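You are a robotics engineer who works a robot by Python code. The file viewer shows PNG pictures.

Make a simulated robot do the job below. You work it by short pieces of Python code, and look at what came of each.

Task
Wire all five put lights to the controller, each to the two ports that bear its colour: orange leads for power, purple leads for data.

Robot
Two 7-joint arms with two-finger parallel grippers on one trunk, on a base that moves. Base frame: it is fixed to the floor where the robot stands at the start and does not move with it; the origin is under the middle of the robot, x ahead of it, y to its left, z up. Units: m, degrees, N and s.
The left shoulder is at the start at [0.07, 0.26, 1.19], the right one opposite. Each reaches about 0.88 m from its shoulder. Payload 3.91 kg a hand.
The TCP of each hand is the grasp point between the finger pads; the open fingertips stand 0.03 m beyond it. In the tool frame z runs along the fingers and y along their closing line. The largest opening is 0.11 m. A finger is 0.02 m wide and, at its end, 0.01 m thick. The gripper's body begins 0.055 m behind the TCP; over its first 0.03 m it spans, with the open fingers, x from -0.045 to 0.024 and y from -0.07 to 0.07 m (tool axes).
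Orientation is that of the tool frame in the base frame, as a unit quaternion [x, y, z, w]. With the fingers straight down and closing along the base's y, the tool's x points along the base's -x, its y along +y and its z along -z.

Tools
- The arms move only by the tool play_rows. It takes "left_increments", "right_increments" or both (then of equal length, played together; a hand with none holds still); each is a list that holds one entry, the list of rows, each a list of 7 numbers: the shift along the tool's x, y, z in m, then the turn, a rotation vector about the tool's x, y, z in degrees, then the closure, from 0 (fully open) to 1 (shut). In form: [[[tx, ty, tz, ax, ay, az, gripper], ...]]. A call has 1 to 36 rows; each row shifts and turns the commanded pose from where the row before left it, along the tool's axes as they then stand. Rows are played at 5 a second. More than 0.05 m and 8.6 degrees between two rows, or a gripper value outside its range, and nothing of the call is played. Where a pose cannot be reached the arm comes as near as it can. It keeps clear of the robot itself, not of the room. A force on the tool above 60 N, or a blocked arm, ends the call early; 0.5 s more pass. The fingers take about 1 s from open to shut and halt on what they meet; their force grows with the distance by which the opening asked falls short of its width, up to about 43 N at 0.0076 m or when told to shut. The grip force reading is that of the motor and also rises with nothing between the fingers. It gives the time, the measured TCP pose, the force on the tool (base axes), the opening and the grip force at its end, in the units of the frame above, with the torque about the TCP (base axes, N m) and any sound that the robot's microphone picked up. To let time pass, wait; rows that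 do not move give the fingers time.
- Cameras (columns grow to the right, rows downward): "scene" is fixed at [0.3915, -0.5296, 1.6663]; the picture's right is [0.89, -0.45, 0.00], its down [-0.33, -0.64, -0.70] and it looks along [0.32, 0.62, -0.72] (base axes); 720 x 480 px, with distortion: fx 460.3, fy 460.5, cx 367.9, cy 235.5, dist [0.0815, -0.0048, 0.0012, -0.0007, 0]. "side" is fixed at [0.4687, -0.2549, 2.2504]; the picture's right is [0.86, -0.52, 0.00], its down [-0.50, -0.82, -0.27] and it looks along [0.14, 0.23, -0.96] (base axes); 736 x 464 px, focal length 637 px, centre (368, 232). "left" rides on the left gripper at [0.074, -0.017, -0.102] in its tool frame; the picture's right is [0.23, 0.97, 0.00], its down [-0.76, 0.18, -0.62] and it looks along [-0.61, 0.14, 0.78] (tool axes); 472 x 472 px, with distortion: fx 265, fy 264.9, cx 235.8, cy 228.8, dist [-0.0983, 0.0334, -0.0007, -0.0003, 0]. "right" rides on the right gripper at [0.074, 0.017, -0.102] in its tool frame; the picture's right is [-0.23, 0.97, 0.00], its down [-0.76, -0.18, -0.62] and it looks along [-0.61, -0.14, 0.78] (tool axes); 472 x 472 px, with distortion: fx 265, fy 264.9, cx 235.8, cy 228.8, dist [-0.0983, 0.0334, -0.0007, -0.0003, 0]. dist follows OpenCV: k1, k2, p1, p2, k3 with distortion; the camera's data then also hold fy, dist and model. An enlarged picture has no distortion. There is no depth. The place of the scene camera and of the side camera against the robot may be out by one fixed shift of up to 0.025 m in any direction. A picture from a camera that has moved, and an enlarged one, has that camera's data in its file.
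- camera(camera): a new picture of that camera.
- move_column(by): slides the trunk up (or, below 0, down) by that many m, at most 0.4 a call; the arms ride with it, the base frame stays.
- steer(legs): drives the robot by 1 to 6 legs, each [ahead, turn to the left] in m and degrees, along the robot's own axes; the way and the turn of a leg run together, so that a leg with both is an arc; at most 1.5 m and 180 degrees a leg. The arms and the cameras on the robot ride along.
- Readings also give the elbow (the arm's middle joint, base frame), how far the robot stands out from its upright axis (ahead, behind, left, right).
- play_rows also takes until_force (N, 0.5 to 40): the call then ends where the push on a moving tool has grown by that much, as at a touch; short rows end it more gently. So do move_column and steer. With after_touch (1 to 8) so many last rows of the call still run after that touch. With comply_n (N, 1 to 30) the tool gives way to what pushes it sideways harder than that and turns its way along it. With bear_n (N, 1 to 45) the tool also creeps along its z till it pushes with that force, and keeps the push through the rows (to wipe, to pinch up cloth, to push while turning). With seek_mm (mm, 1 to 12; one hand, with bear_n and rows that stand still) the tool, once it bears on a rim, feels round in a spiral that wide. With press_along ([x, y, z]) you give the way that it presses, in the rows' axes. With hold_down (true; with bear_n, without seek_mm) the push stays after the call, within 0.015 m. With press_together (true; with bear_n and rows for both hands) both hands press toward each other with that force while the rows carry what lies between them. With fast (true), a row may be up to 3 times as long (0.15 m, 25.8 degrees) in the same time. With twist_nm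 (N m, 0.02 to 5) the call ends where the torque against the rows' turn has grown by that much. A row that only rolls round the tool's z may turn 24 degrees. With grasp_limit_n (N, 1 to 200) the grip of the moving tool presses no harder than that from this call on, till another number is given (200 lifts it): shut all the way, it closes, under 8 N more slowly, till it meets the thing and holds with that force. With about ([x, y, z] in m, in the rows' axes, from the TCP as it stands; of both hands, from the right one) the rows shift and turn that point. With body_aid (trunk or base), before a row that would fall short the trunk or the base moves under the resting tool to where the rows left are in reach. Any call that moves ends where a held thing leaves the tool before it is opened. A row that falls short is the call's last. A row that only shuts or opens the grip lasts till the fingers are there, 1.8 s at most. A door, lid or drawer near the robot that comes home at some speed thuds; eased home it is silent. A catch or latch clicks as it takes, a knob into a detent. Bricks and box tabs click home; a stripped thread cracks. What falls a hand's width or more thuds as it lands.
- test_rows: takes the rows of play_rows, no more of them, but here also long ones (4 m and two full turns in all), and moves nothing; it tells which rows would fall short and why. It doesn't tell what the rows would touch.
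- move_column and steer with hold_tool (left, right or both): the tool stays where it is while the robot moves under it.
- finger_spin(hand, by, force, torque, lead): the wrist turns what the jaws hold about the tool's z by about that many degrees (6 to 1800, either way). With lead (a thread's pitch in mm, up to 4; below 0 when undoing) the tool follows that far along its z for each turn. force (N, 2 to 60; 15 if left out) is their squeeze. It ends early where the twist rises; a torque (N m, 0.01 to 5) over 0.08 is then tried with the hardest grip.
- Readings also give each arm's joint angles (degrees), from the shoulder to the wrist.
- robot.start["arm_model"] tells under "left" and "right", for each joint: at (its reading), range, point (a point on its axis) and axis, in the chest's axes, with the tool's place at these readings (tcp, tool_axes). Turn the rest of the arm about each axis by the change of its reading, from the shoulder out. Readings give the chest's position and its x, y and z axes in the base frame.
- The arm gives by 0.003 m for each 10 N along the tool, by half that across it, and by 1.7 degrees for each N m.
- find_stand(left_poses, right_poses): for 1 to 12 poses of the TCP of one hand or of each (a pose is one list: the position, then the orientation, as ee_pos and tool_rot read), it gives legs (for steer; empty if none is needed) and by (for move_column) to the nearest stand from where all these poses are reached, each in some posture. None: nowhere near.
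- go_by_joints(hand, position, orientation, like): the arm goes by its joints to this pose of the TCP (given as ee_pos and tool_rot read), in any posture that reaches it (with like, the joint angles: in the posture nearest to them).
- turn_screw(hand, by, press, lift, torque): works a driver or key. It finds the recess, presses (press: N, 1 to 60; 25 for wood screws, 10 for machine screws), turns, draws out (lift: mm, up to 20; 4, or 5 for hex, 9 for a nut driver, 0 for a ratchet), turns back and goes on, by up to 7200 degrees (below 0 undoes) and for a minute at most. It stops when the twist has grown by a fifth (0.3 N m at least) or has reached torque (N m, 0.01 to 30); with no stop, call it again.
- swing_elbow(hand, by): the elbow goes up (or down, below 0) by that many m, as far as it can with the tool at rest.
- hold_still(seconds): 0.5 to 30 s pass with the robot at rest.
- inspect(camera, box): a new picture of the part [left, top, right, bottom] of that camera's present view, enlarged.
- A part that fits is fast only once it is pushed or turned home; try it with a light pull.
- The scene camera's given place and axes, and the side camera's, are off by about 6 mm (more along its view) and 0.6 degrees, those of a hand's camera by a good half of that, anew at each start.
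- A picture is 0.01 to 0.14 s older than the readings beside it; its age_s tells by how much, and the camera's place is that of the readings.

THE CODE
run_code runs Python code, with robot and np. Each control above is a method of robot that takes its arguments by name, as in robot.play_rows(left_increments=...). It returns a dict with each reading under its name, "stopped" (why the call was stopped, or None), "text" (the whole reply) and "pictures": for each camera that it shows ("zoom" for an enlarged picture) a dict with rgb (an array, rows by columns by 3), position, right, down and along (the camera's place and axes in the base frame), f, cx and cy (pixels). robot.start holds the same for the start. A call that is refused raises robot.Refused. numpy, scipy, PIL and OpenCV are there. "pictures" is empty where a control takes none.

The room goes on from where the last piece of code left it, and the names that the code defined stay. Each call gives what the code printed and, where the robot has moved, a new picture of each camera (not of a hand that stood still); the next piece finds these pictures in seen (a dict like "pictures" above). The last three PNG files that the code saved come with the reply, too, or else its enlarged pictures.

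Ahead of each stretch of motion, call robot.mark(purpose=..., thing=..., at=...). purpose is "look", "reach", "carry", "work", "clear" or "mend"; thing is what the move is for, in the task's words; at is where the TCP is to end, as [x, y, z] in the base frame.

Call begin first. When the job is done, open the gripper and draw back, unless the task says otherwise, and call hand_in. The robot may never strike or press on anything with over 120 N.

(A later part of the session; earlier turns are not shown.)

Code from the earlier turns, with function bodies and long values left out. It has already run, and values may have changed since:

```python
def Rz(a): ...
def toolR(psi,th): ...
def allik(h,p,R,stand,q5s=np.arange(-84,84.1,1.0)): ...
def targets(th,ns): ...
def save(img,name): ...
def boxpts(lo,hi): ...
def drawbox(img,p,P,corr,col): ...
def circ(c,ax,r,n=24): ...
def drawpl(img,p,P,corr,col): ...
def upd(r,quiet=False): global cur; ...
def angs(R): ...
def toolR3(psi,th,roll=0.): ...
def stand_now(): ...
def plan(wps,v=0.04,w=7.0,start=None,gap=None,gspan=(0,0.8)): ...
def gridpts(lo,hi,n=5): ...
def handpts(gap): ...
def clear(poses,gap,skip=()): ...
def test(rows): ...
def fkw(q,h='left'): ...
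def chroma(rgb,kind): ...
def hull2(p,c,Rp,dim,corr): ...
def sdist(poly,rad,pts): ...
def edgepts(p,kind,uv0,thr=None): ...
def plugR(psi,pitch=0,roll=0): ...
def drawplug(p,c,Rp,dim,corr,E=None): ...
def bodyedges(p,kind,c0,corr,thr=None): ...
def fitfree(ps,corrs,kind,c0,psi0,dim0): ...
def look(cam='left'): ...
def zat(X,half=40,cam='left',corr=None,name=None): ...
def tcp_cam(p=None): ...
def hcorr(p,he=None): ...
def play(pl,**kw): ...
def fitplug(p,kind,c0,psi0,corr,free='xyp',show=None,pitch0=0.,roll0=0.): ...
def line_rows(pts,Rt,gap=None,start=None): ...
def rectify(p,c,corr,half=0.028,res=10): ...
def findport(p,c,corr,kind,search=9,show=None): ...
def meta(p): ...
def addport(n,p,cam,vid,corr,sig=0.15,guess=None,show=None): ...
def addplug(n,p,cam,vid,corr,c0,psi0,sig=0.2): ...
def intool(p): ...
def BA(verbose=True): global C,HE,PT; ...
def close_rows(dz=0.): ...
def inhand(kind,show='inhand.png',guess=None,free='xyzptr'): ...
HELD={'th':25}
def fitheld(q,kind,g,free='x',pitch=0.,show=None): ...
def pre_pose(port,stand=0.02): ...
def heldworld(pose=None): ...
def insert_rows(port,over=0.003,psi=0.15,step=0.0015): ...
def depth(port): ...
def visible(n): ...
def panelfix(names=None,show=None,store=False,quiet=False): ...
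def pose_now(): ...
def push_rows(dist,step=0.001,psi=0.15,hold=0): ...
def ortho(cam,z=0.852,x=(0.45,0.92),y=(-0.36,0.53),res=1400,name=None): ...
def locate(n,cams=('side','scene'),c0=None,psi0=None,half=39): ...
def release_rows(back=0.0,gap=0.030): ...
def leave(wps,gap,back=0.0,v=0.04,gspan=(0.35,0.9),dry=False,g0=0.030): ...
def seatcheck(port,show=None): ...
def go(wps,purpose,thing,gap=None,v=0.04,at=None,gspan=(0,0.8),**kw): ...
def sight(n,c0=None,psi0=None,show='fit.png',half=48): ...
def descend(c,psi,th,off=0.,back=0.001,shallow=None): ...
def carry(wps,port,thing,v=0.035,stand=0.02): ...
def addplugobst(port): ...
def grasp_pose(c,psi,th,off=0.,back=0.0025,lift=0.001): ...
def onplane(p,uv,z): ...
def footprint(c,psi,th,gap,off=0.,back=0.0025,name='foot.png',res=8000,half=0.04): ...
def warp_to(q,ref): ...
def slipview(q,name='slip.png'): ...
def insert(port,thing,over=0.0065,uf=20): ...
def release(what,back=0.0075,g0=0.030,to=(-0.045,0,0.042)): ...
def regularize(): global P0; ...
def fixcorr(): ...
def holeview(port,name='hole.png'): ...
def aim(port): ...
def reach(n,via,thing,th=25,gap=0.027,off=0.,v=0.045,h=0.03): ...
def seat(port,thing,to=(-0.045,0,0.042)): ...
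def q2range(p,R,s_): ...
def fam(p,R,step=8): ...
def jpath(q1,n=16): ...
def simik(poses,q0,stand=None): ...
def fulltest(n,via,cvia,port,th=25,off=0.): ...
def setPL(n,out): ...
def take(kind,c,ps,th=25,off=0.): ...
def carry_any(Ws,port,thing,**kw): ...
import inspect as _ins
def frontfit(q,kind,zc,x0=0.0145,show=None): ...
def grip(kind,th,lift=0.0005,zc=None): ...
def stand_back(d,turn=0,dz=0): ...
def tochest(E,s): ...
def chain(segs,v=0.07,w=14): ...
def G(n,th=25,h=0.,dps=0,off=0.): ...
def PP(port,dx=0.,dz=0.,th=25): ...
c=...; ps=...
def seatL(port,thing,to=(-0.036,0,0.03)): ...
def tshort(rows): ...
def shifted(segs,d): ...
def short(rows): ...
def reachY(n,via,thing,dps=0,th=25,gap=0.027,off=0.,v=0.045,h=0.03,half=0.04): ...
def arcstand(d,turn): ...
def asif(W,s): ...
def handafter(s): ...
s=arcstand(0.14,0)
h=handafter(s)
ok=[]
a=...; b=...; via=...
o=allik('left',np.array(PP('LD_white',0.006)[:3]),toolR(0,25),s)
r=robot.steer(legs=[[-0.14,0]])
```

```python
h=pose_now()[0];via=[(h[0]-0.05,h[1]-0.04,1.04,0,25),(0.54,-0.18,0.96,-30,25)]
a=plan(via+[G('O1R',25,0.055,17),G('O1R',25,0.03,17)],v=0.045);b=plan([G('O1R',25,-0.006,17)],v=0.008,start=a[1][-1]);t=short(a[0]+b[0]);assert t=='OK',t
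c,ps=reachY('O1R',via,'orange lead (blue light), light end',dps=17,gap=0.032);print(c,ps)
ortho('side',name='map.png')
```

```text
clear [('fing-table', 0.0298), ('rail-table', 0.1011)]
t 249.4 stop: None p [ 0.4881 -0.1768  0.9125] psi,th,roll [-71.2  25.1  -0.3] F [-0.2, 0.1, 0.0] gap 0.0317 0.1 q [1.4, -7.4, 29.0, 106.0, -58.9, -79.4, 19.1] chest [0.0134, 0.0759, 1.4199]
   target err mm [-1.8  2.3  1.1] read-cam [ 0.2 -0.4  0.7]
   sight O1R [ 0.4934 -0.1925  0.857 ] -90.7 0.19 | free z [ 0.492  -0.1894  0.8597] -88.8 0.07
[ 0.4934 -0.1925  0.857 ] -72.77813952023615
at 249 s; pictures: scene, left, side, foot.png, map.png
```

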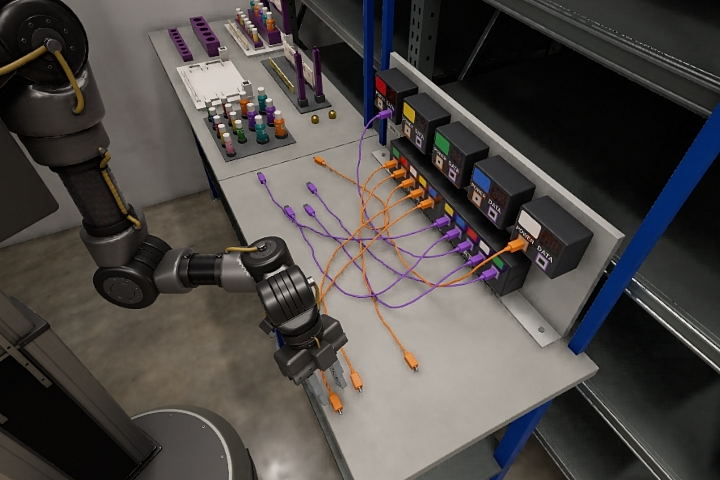

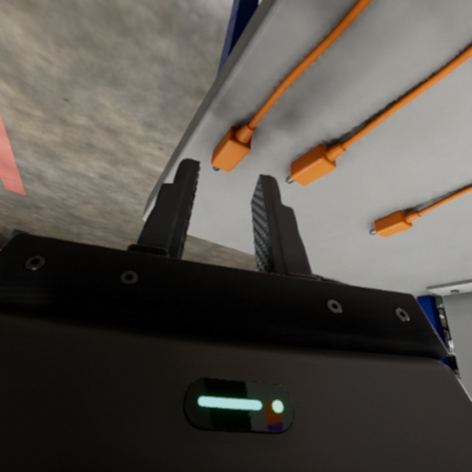

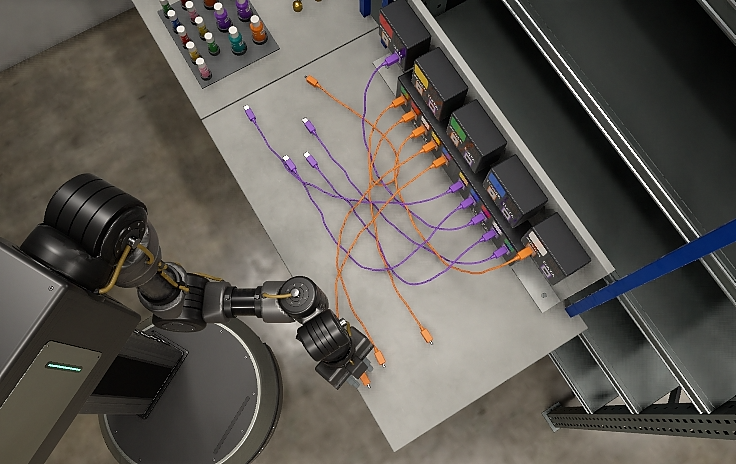

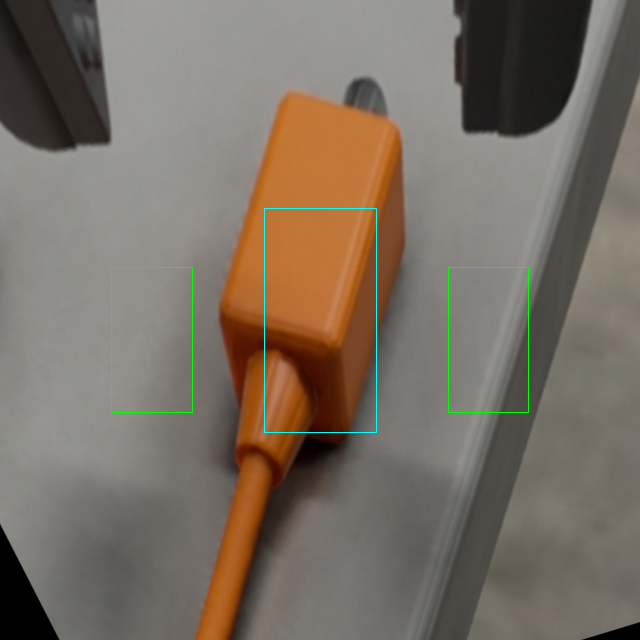

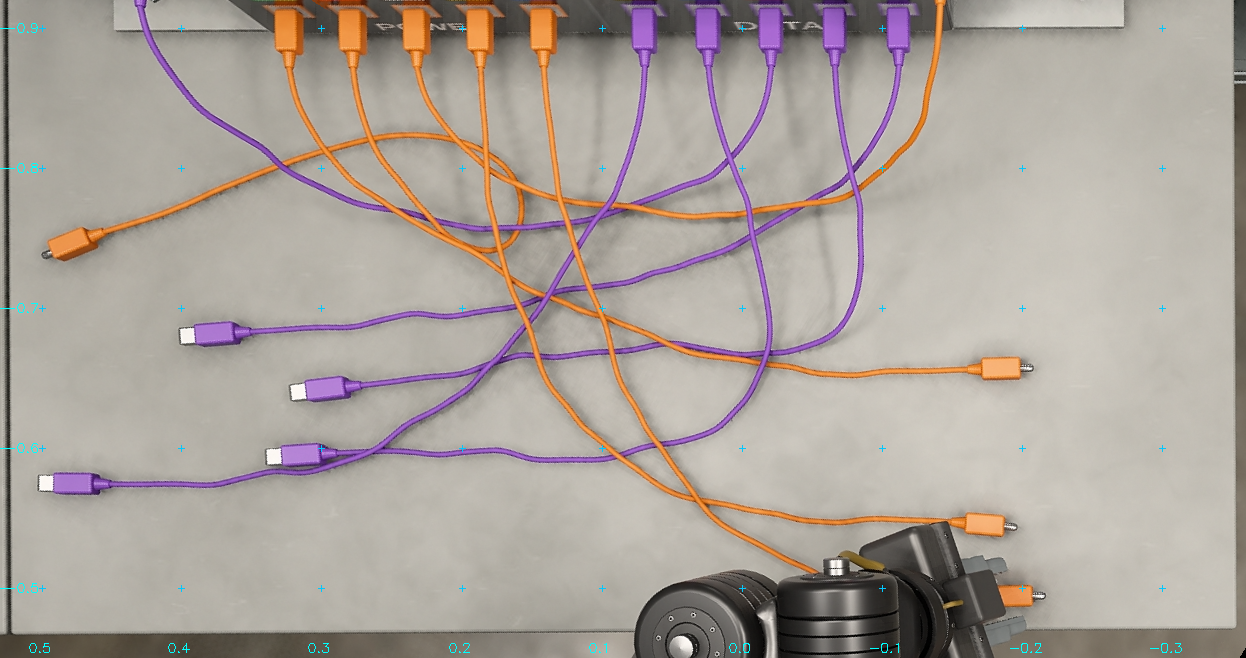

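```python
take('O',c,ps+1.0)
pp=pre_pose('LP_blue');p,_=pose_now()
for W in ([(p[0]+0.005,p[1],0.93,-70,25),(0.60,-0.19,0.97,-35,25),(0.74,-0.09,1.03,-8,25)],[(p[0]+0.005,p[1],0.92,-70,25),(0.62,-0.16,0.96,-35,25),(0.76,-0.06,1.01,-8,25)]):
    pl=plan(W+[(pp[0]-0.035,pp[1],pp[2]-0.002,0,25),(*pp,0.15,25)],v=0.04);print(len(pl[0]),short(pl[0]),clear(pl[1][2:],0.014,skip=('table',)))
```

```text
t 252.8 stop: stopped in row 13 (left hand): the force on the tool changed by as much as was asked; the commanded pose now lies on the row's line, as far along as the tool got p [ 0.49   -0.1804  0.8807] psi,th,roll [-71.7  25.2  -0.2] F [-0.9, -0.3, 0.4] gap 0.0317 0.2 q [-2.2, 1.8, 15.8, 100.9, -45.2, -71.1, 20.0] chest [0.0144, 0.0754, 1.4197]
   target err mm [ 0.9 -0.8  3. ] read-cam [-0.8  0.3  0.2]
   height over plan mm -0.7
t 254.1 stop: None p [ 0.4894 -0.1805  0.8808] psi,th,roll [-72.   25.    0.1] F [-0.6, -0.6, -0.1] gap 0.0138 41.2 q [-2.2, 1.9, 15.7, 100.9, -45.3, -71.2, 19.9] chest [0.0146, 0.0753, 1.4197]
   outline fit [ 0.0067  0.     -0.0246] dropped for the front edge
   in hand [ 0.015   0.     -0.0246] [ 4.13 -2.13] front 0.0143 0.0001 gap 0.0138
15 OK [('fing-lights', 0.0344), ('box-lights', 0.0495), ('rail-lights', 0.0597), ('fing-ctrl', 0.0838)]
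14 OK [('fing-lights', 0.0344), ('box-lights', 0.0495), ('rail-lights', 0.0597), ('fing-ctrl', 0.0838)]
at 254 s; pictures: scene, left, side, inhand.png
```

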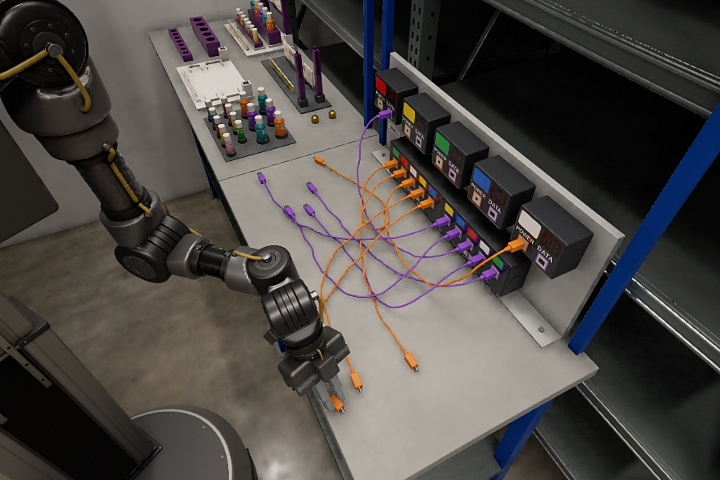

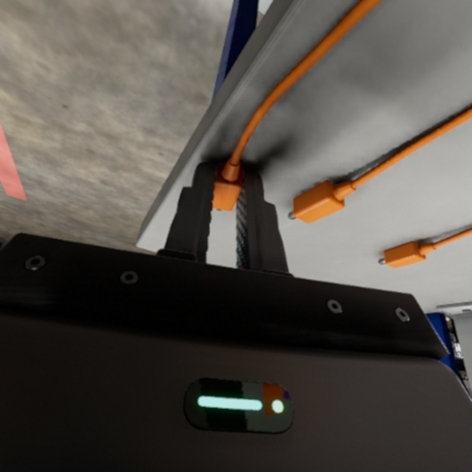

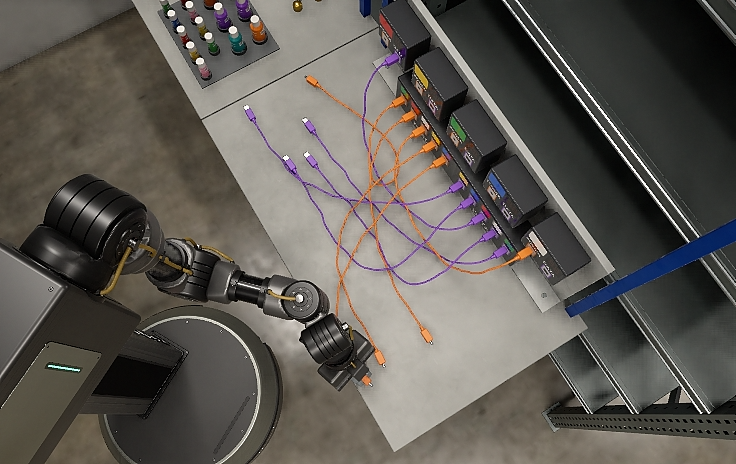

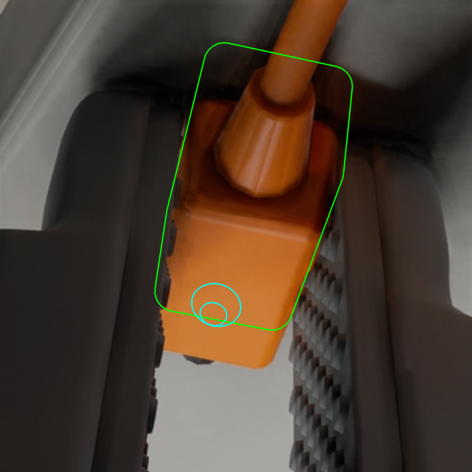

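```python
def carryL(W,port,thing,v=0.04,dz=-0.002,dx=-0.035,**kw):
    pp=pre_pose(port);th=HELD['th'];pl=plan(list(W)+[(pp[0]+dx,pp[1],pp[2]+dz,0,th),(*pp,0.15,th)],v=v);t=short(pl[0]);cl=clear(pl[1][2:],0.014,skip=('table',));print('   rows',len(pl[0]),cl[:3])
    if t!='OK' or cl[0][1]<0.004: raise RuntimeError((t,cl))
    robot.mark(purpose='carry',thing=thing,at=[float(x) for x in pp]);r=play(pl,**kw)
    q,g=inhand(HELD['kind'],guess=HELD['c']);print('   refit',fitheld(q,HELD['kind'],HELD['c'],'x'),frontfit(q,HELD['kind'],HELD['c'][2]),'held',HELD['c']);aim(port);return r
r=carryL([(p[0]+0.005,p[1],0.93,-70,25),(0.60,-0.19,0.97,-35,25),(0.74,-0.09,1.03,-8,25)],'LP_blue','orange lead (blue light), light end')
ortho('side',name='map.png')
```

```text
rows 15 [('fing-lights', 0.0344), ('box-lights', 0.0495), ('rail-lights', 0.0597)]
t 257.6 stop: None p [ 0.8316 -0.026   1.0761] psi,th,roll [ 0.3 25.1  0.2] F [0.7, -0.2, -0.2] gap 0.0138 40.8 q [23.4, 24.5, 38.5, 88.3, -30.4, -98.8, 46.0] chest [0.0146, 0.0753, 1.4197]
   target err mm [ 0.2 -2.3  1.9] read-cam [ 0.3 -0.5 -0.5]
   refit (array([ 0.0148,  0.    , -0.0246]), np.float64(0.0), array([ 0.  , -0.03])) (np.float64(0.014237928605929977), np.float64(7.618656964151e-05)) held [ 0.015   0.     -0.0246]
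   fix ['LD_blue', 'LD_green', 'LP_white', 'LP_green', 'CD_red', 'CD_white'] dTCP mm [ 0.38 -1.11 -1.03] rot [ 0.16 -0.13  0.03] res [-1.4 -0.4  0.8 -0.3  0.1  0.1 -0.3  0.1  0.5  0.5  0.5  1. ]
   tip - port mm [-19.61  -2.51   1.61] F [0.7, -0.2, -0.2] T [0.0, 0.02, 0.01]
at 258 s; pictures: scene, left, side, slip.png, map.png
```

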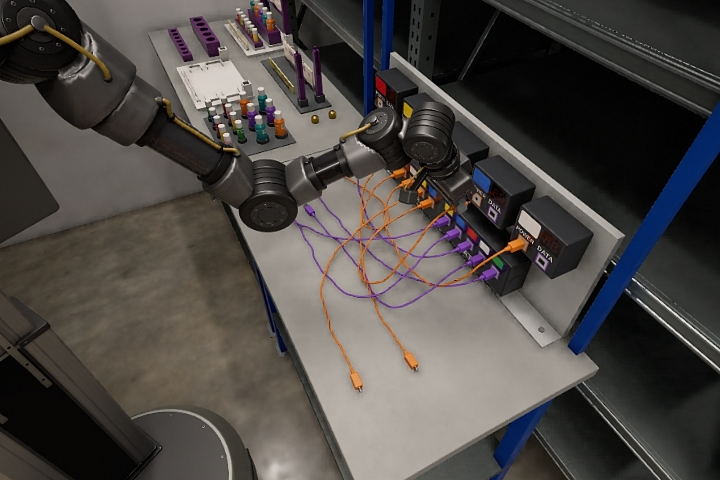

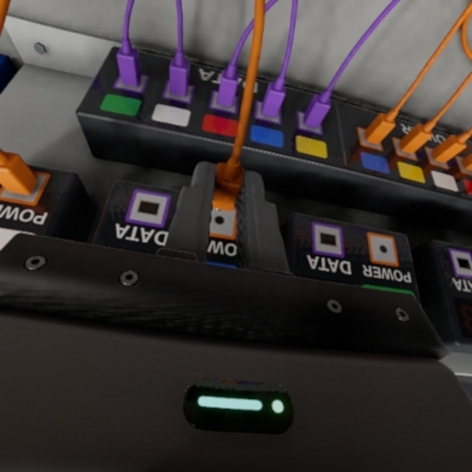

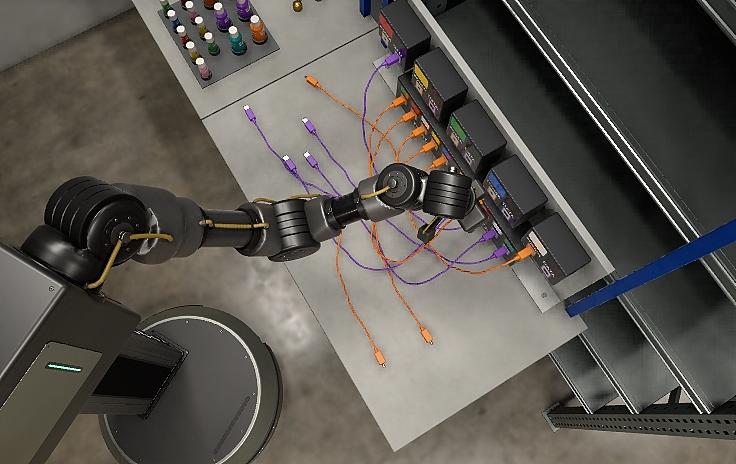

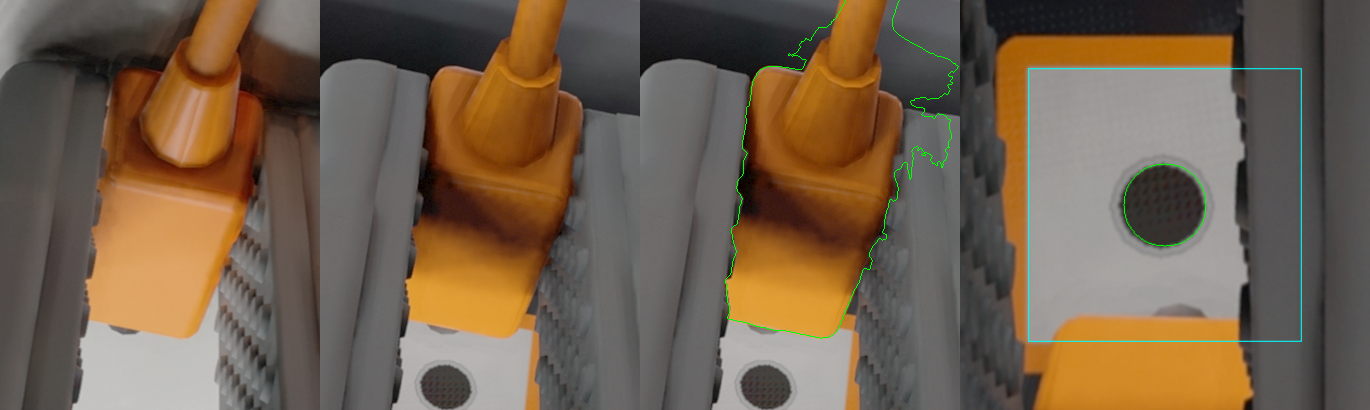

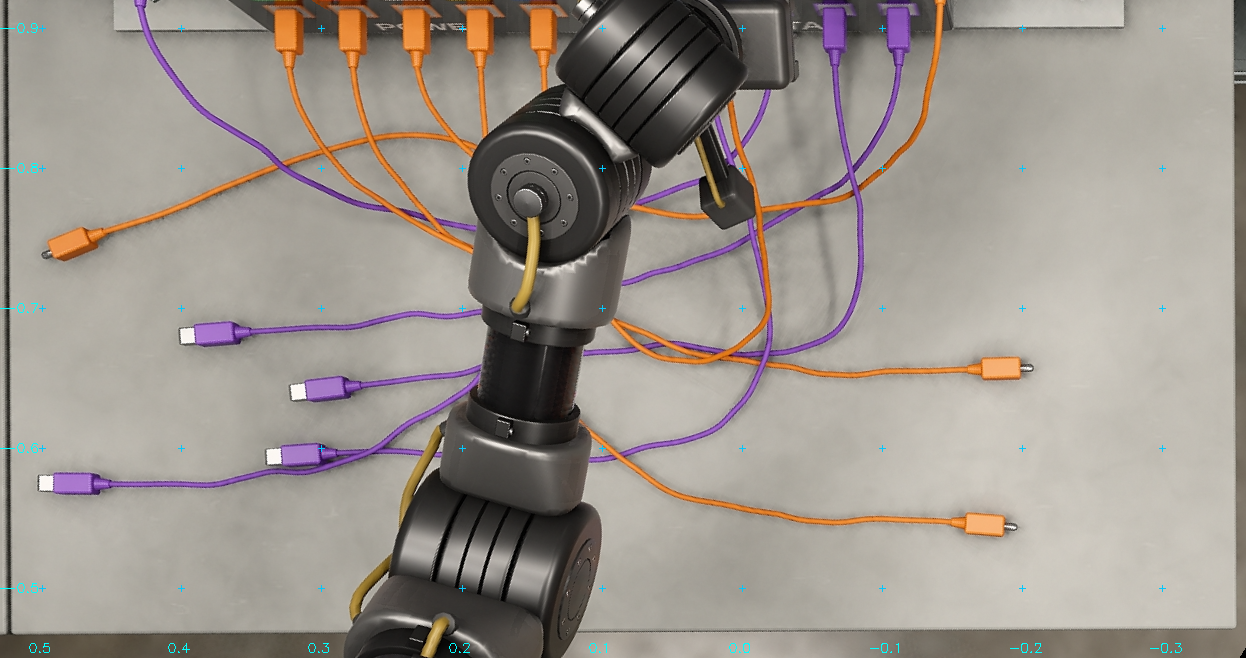

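```python
HELD['c'][0]=0.0149
seatL('LP_blue','orange lead (blue light), light end')
ortho('side',name='map.png')
```

```text
t 260.5 stop: None p [ 0.8609 -0.0219  1.0743] psi,th,roll [-0.1 24.4 -0.2] F [-10.6, -1.5, -0.6] gap 0.0138 41.0 q [26.0, 28.1, 37.9, 80.3, -29.7, -94.9, 44.7] chest [0.0121, 0.0751, 1.4193]
   | heard: snap
   target err mm [-4.5  1.5  0.3] read-cam [ 0.4 -1.   0.3]
   tip - port mm [ 8.78  0.69 -0.08] F [-10.6, -1.5, -0.6] T [-0.09, 0.23, -0.05]
t 262.8 stop: None p [ 0.8215 -0.02    1.1027] psi,th,roll [-0.  24.7 -0.2] F [0.3, -0.9, 0.2] gap 0.0268 0.0 q [25.5, 22.3, 42.2, 93.4, -30.7, -104.6, 41.7] chest [0.0143, 0.0747, 1.4192]
   target err mm [-0.9  2.9 -1.7] read-cam [-0.3 -0.6  0.3]
at 263 s; pictures: scene, left, side, slip.png, seat.png, map.png
```

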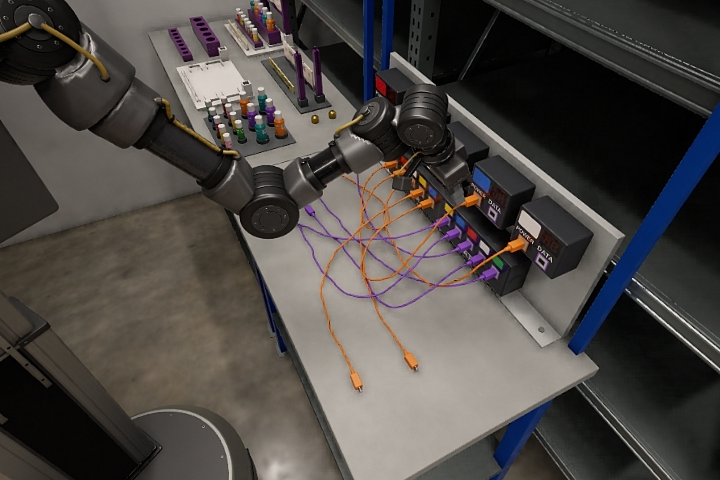

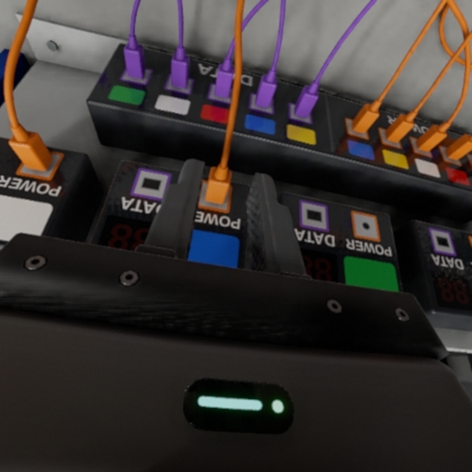

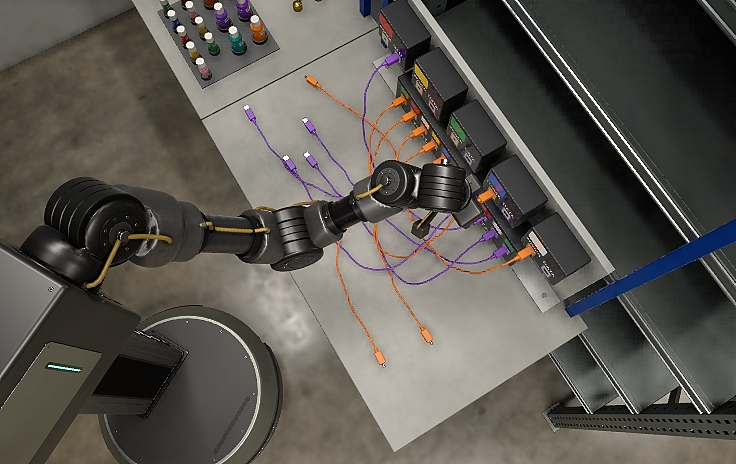

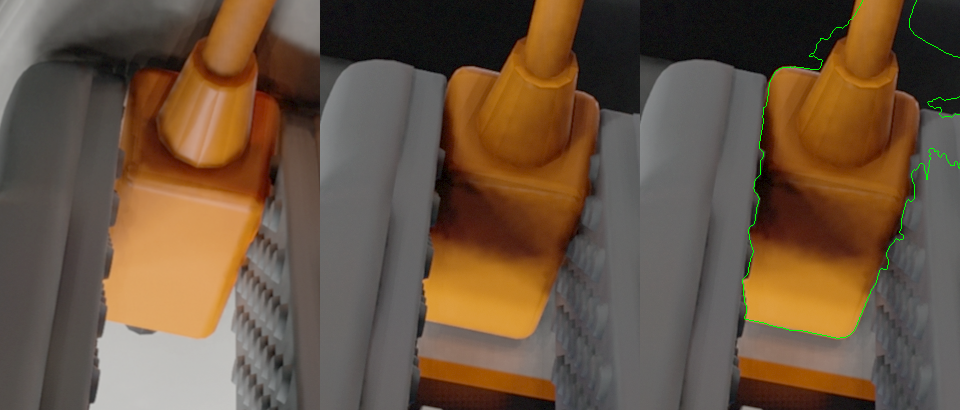

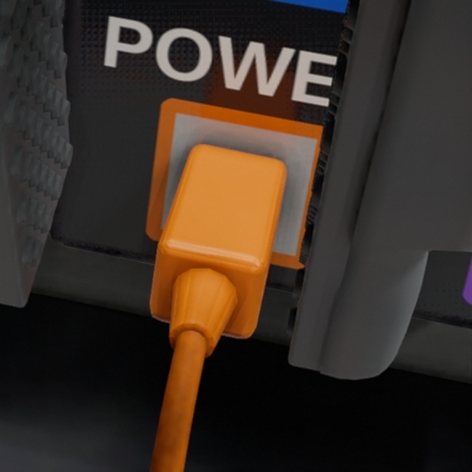

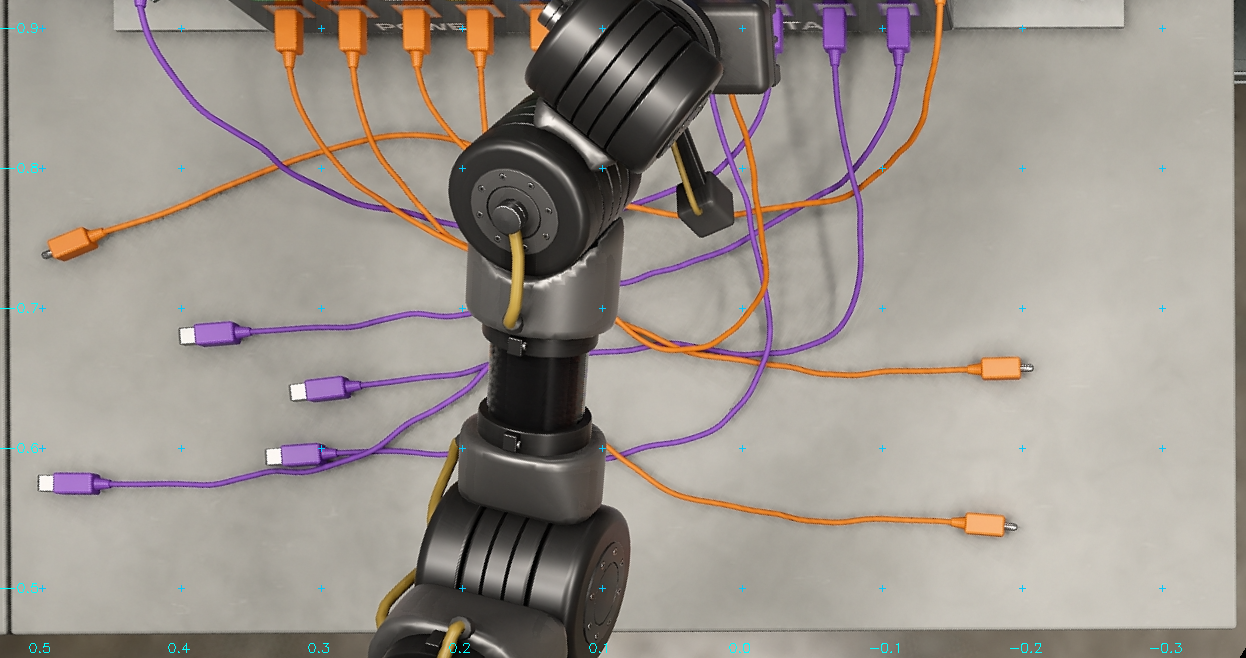

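```python
o=locate('O2R');setPL('O2R',o)
via=[(0.77,-0.07,1.095,0,25),(0.68,-0.14,1.02,-10,25),(0.57,-0.165,0.96,-45,25)];best=None
for dps in (0,8,16):
    a=plan(via+[G('O2R',25,0.055,dps),G('O2R',25,0.03,dps)],v=0.045);b=plan([G('O2R',25,-0.006,dps)],v=0.008,start=a[1][-1])
    rows,poses,ends=chain([via+[G('O2R',25,0.04,dps),G('O2R',25,0,dps)],[G('O2R',25,0.06,dps),(0.60,-0.05,0.99,-55,25),(0.68,0.16,1.03,-15,25),PP('LP_yellow',-0.06,-0.004),PP('LP_yellow',0.005)],[PP('LP_yellow',-0.04,0.03)]],v=0.06,w=12)
    t1,t2=short(a[0]+b[0]),short(rows);print(dps,len(a[0]),t1,'|',ends,t2)
```

```text
O2R side [ 0.5457 -0.1736  0.857 ] -94.6 0.27
   O2R scene [ 0.5456 -0.1732  0.857 ] -93.4 0.29
0 18 row 13, 20, 21, 22, 23 (row 13: the arm would meet the robot's body; short by 0.003 m and 3.0 degrees | [12, 25, 28] row 9, 10, 11, 12, 13, 14, 15, 16, 17, 18, 19, 20, 21, 22, 23, 24, 25, 26, 27, 28 (row 9: the arm would meet the robot's body; sho
8 17 row 13, 14, 15, 16 (row 13: the arm would meet the robot's body; short by 0.006 m and 6.0 degrees | [12, 24, 27] row 9, 10, 11, 12, 13, 14, 15, 16, 17, 18, 19, 20, 21, 22, 23, 24, 25, 26, 27 (row 9: the arm would meet the robot's body; short b
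16 16 row 13, 14, 15 (row 13: the arm would meet the robot's body; short by 0.006 m and 5.0 degrees | [11, 23, 26] row 13, 14, 15, 16, 17, 18, 19, 20, 21, 22, 23, 24, 25, 26 (row 13: the arm would meet the robot's body; short by 0.058 m and 6.0
at 263 s; pictures: scene, side, 961_zoom.png, 963_zoom.png
```

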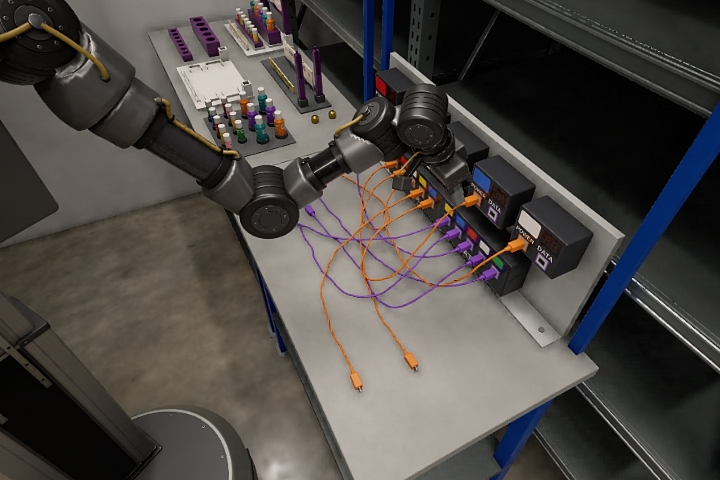

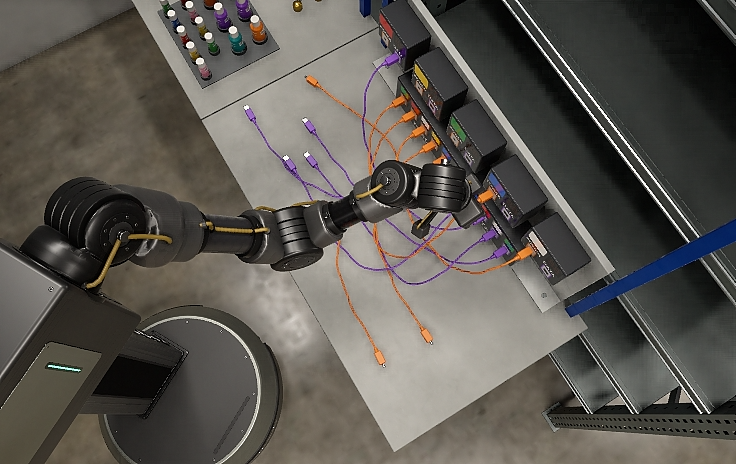

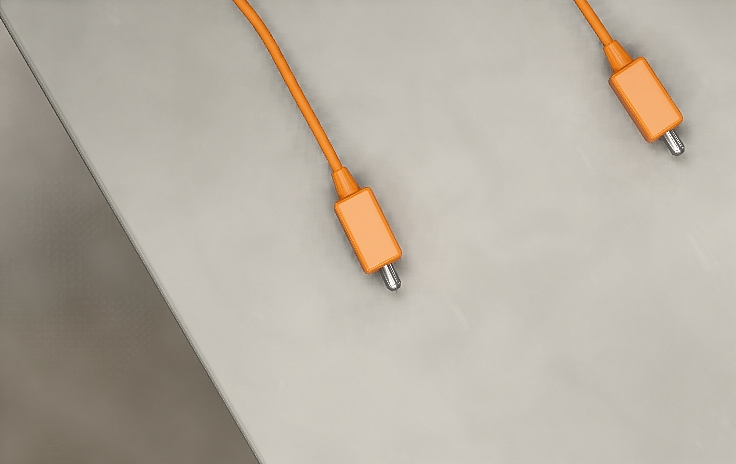

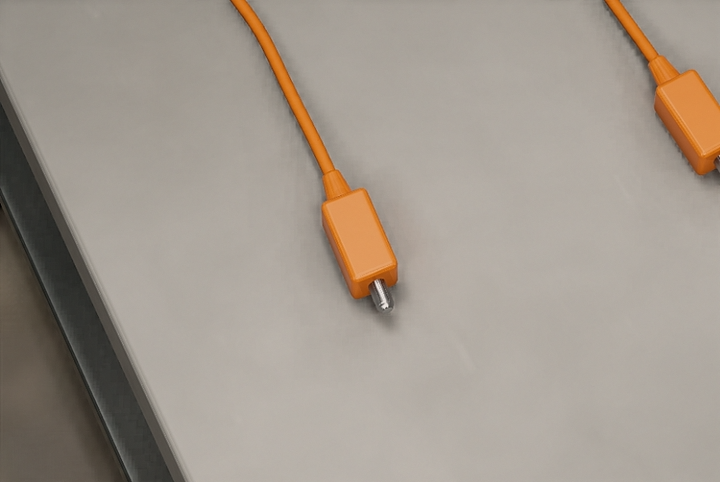

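```python
res=[]
for dps in (10,17):
  for (x3,y3,z3,ps3) in ((0.57,-0.17,0.94,-20),(0.55,-0.19,0.935,-15),(0.54,-0.2,0.95,-30),(0.52,-0.16,0.94,-20)):
    via=[(0.77,-0.07,1.095,0,25),(0.68,-0.14,1.0,0,25),(x3,y3,z3,ps3,25)]
    a=plan(via+[G('O2R',25,0.04,dps),G('O2R',25,0.028,dps)],v=0.045);b=plan([G('O2R',25,-0.006,dps)],v=0.008,start=a[1][-1])
    t1=short(a[0]+b[0]);print(dps,(x3,y3,z3,ps3),len(a[0]),t1[:90]);
    if t1=='OK': res.append((dps,via))
dps,via=res[0] if res else (17,via)
for cv in ([(0.58,-0.14,0.95,-40,25),(0.64,0.0,1.0,-5,25),(0.70,0.18,1.03,0,25)],[(0.57,-0.15,0.94,-30,25),(0.62,-0.02,0.99,0,25),(0.70,0.2,1.02,5,25)]):
    rows,poses,ends=chain([via+[G('O2R',25,0.03,dps),G('O2R',25,0,dps)],[G('O2R',25,0.04,dps)]+cv+[PP('LP_yellow',-0.06,-0.004),PP('LP_yellow',0.005)],[PP('LP_yellow',-0.04,0.03)]],v=0.06,w=10);print(ends,short(rows))
```

```text
10 (0.57, -0.17, 0.94, -20) 19 OK
10 (0.55, -0.19, 0.935, -15) 19 OK
10 (0.54, -0.2, 0.95, -30) 18 OK
10 (0.52, -0.16, 0.94, -20) 19 OK
17 (0.57, -0.17, 0.94, -20) 18 OK
17 (0.55, -0.19, 0.935, -15) 18 OK
17 (0.54, -0.2, 0.95, -30) 17 OK
17 (0.52, -0.16, 0.94, -20) 18 OK
[14, 30, 33] row 22, 23, 24 (row 22: joint 5, 7 at its end ; short by 0.011 m and 2.0 degrees
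[14, 31, 34] row 33, 34 (row 33: the arm would meet the robot's body; short by 0.01 m and 0.0 degrees
at 263 s; pictures: scene, side
```

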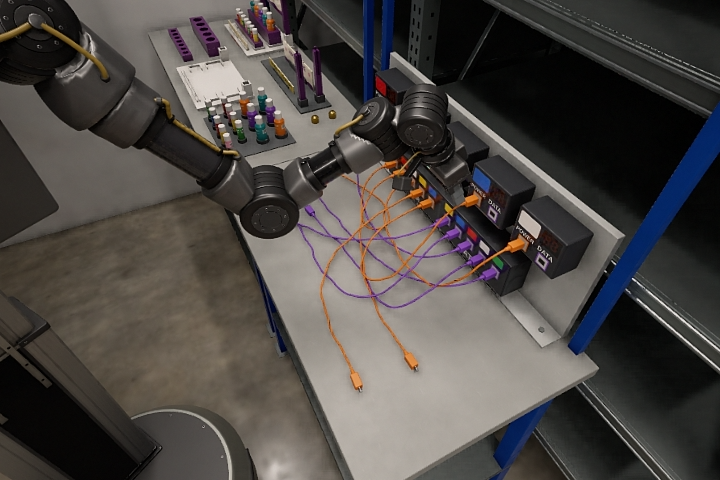

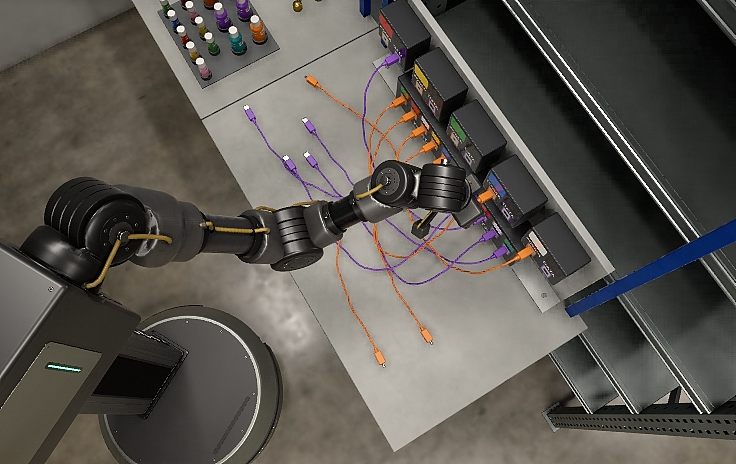

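```python
via=[(0.77,-0.07,1.095,0,25),(0.68,-0.14,1.0,0,25),(0.545,-0.19,0.95,-28,25)];dps=16
a=plan(via+[G('O2R',25,0.053,dps),G('O2R',25,0.028,dps)],v=0.045);b=plan([G('O2R',25,-0.006,dps)],v=0.008,start=a[1][-1]);t=short(a[0]+b[0]);assert t=='OK',t
c,ps=reachY('O2R',via,'orange lead (yellow light), light end',dps=dps,gap=0.032,h=0.028);print(c,ps)
ortho('side',name='map.png')
```

```text
Traceback (most recent call last):
  File "code129", line 2, in <module>
    a=plan(via+[G('O2R',25,0.053,dps),G('O2R',25,0.028,dps)],v=0.045);b=plan([G('O2R',25,-0.006,dps)],v=0.008,start=a[1][-1]);t=short(a[0]+b[0]);assert t=='OK',t
                                                                                                                                                        ^^^^^^^
AssertionError: row 16 (row 16: the arm would meet the robot's body; short by 0.006 m and 6.0 degrees
at 263 s; pictures: scene, side
```

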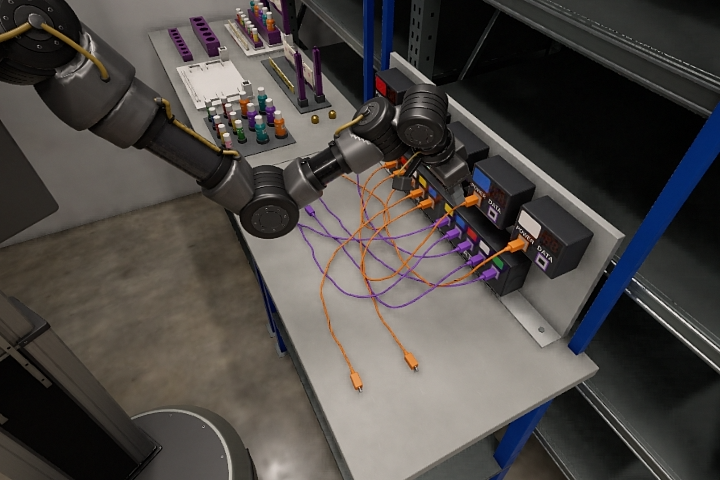

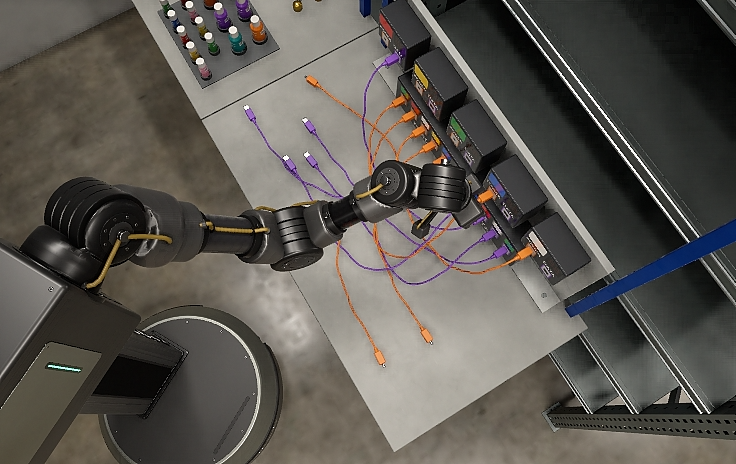

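```python
def reachY(n,via,thing,dps=0,th=25,gap=0.027,off=0.,v=0.045,h=0.03,h2=0.055,half=0.04):
    W=[tuple(w) for w in via]+[G(n,th,h2,dps,off),G(n,th,h,dps,off)]
    a=plan(W,v=v);b=plan([G(n,th,-0.006,dps,off)],v=0.008,start=a[1][-1]);t=short(a[0]+b[0]);assert t=='OK',t
    go(W,'reach',thing,gap=gap,at=G(n,th,0,dps,off)[:3],v=v)
    s1,s2=sight(n,show=None);ps=(s1[1][0]+s2[1][0])/2+dps;footprint(s1[0],ps,th,gap,off,half=half,res=int(320/half));return s1[0],ps
via=[(0.77,-0.07,1.095,0,25),(0.68,-0.14,1.0,0,25),(0.55,-0.19,0.94,-18,25)]
c,ps=reachY('O2R',via,'orange lead (yellow light), light end',dps=17,gap=0.032,h=0.028,h2=0.038);print(c,ps)
ortho('side',name='map.png')
```

```text
clear [('fing-table', 0.0278), ('fing-LP_blue', 0.0311)]
t 267.3 stop: None p [ 0.5436 -0.1593  0.9105] psi,th,roll [-77.   25.   -0.1] F [0.0, -0.3, -0.4] gap 0.0317 0.0 q [13.0, -8.1, 50.7, 97.0, -83.1, -82.1, 16.5] chest [0.0141, 0.0743, 1.4188]
   target err mm [ 1.4 -0.7  1.1] read-cam [0.4 0.5 0.6]
   sight O2R [ 0.5458 -0.1728  0.857 ] -96.9 0.19 | free z [ 0.5444 -0.1687  0.8605] -94.3 0.06
[ 0.5458 -0.1728  0.857 ] -78.60563665383533
at 267 s; pictures: scene, left, side, foot.png, map.png
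```

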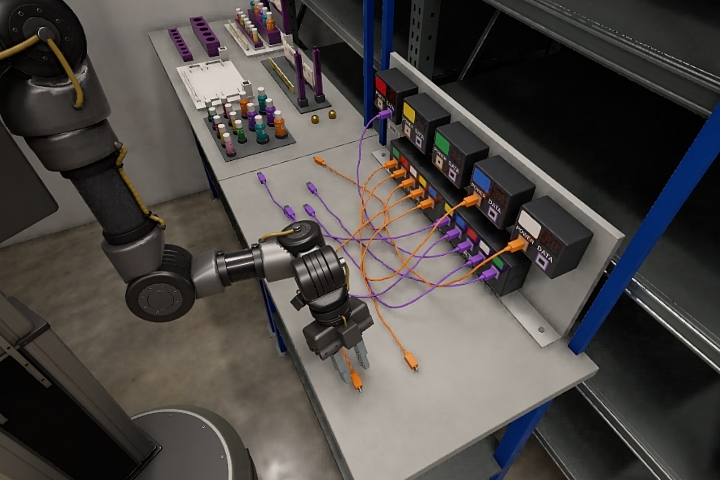

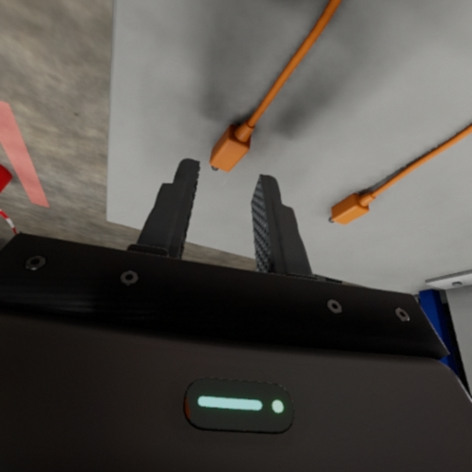

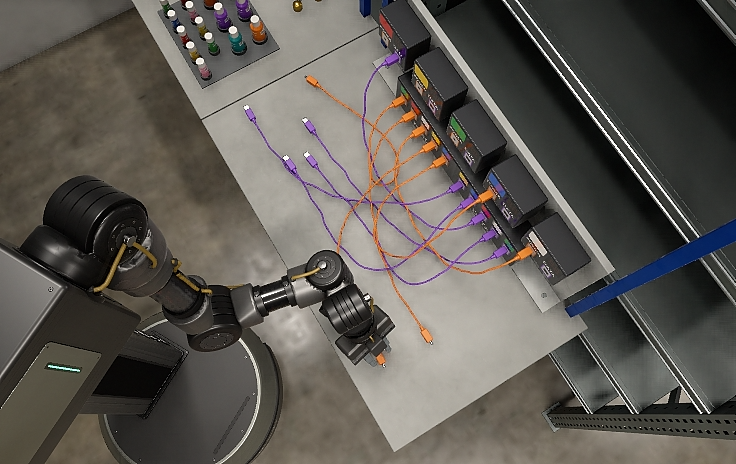

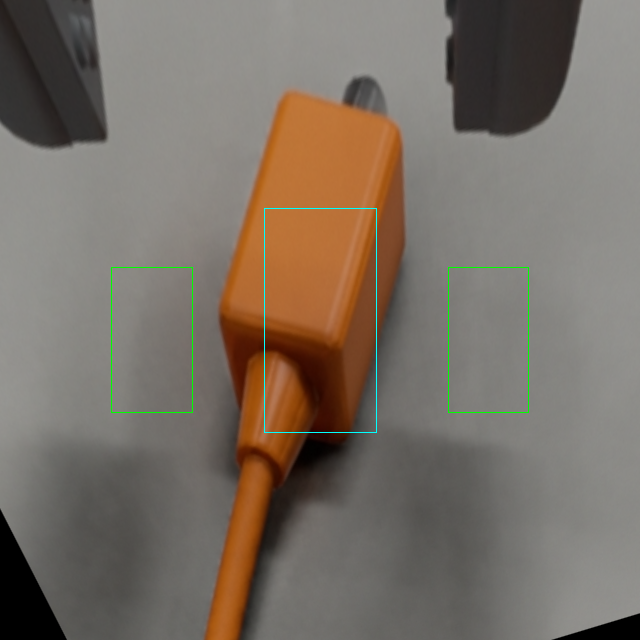

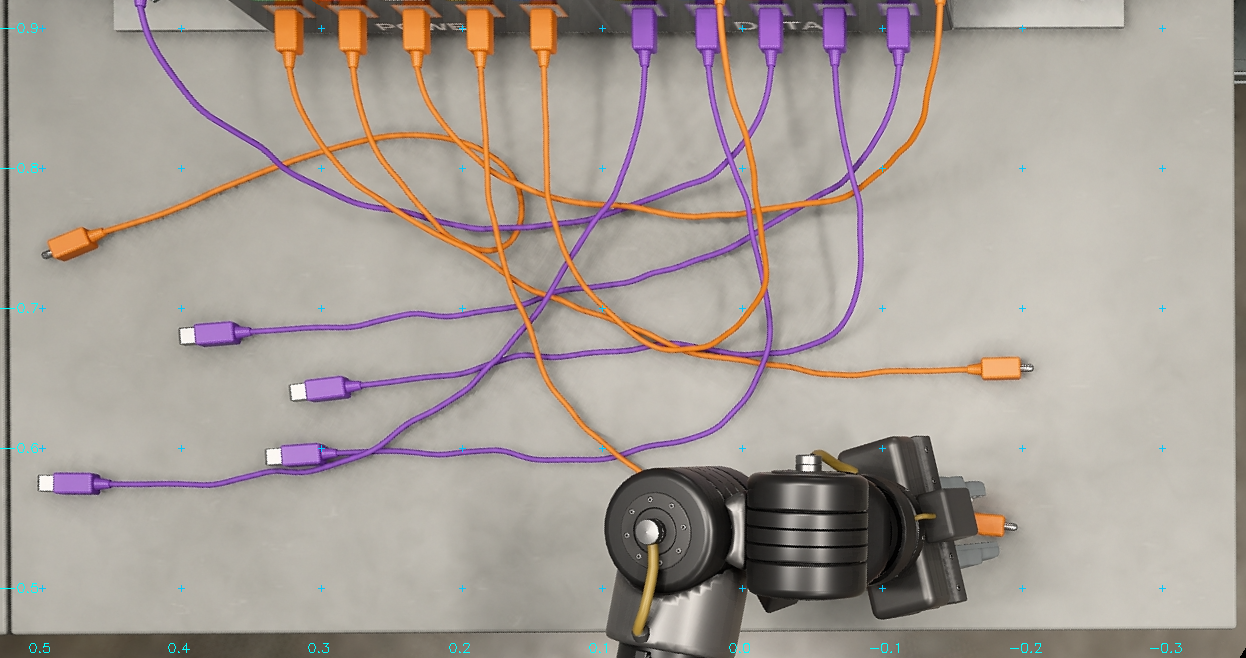

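```python
take('O',c,ps+2.0)
pp=pre_pose('LP_yellow');p,_=pose_now();good=[]
for cv in ([(0.57,-0.15,0.94,-30,25),(0.62,-0.02,0.99,0,25),(0.70,0.2,1.03,5,25)],
           [(0.58,-0.13,0.95,-35,25),(0.63,0.0,1.0,-5,25),(0.68,0.2,1.02,0,25)],
           [(0.58,-0.10,0.95,-45,25),(0.62,0.05,0.98,-15,25),(0.68,0.22,1.0,0,25)],
           [(0.60,-0.14,0.96,-35,25),(0.66,-0.03,1.04,-5,25),(0.72,0.18,1.06,0,25)],
           [(0.56,-0.08,0.93,-45,25),(0.60,0.1,0.95,0,25),(0.68,0.24,1.0,10,25)]):
    W=[(p[0]+0.003,p[1],0.92,-72,25)]+cv
    pl=plan(W+[(pp[0]-0.035,pp[1],pp[2]-0.002,0,25),(*pp,0.15,25)],v=0.04)
    b=plan([PP('LP_yellow',0.006)],start=pl[1][-1],v=0.02);c2=plan([PP('LP_yellow',-0.036,0.03)],start=b[1][-1],v=0.03)
    t=short(pl[0]+b[0]+c2[0]);print(len(pl[0]),len(b[0]),len(c2[0]),t)
    if t=='OK': good.append(W)
```

```text
t 270.1 stop: stopped in row 12 (left hand): the force on the tool changed by as much as was asked; the commanded pose now lies on the row's line, as far along as the tool got p [ 0.542  -0.1592  0.881 ] psi,th,roll [-76.5  25.   -0. ] F [0.4, 0.3, 0.9] gap 0.0317 0.1 q [4.7, -1.8, 35.2, 94.8, -61.5, -72.9, 11.1] chest [0.0143, 0.0748, 1.4187]
   target err mm [-0.7  0.3  3.3] read-cam [-0.1  0.3  0.3]
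   height over plan mm -0.4
t 271.3 stop: None p [ 0.5421 -0.1595  0.8814] psi,th,roll [-76.5  25.   -0.1] F [0.2, 0.6, 0.0] gap 0.0134 42.8 q [4.8, -1.9, 35.3, 94.8, -61.6, -73.0, 11.1] chest [0.0144, 0.0748, 1.4188]
   in hand [ 0.0147  0.     -0.0246] [0.01 0.67] front 0.0141 0.0002 gap 0.0134
22 4 4 row 18, 19, 20, 21, 28, 29, 30 (row 18: the arm would meet the robot's body; short by 0.019 m and 0.0 degrees
21 4 4 row 16, 17, 18, 19, 27, 28, 29 (row 16: the arm would meet the robot's body; short by 0.005 m and 0.0 degrees
19 4 4 OK
20 4 4 row 14, 15, 16, 17, 18, 26, 27, 28 (row 14: the arm would meet the robot's body; short by 0.026 m and 1.0 degrees
20 4 4 OK
at 271 s; pictures: scene, left, side, inhand.png
```

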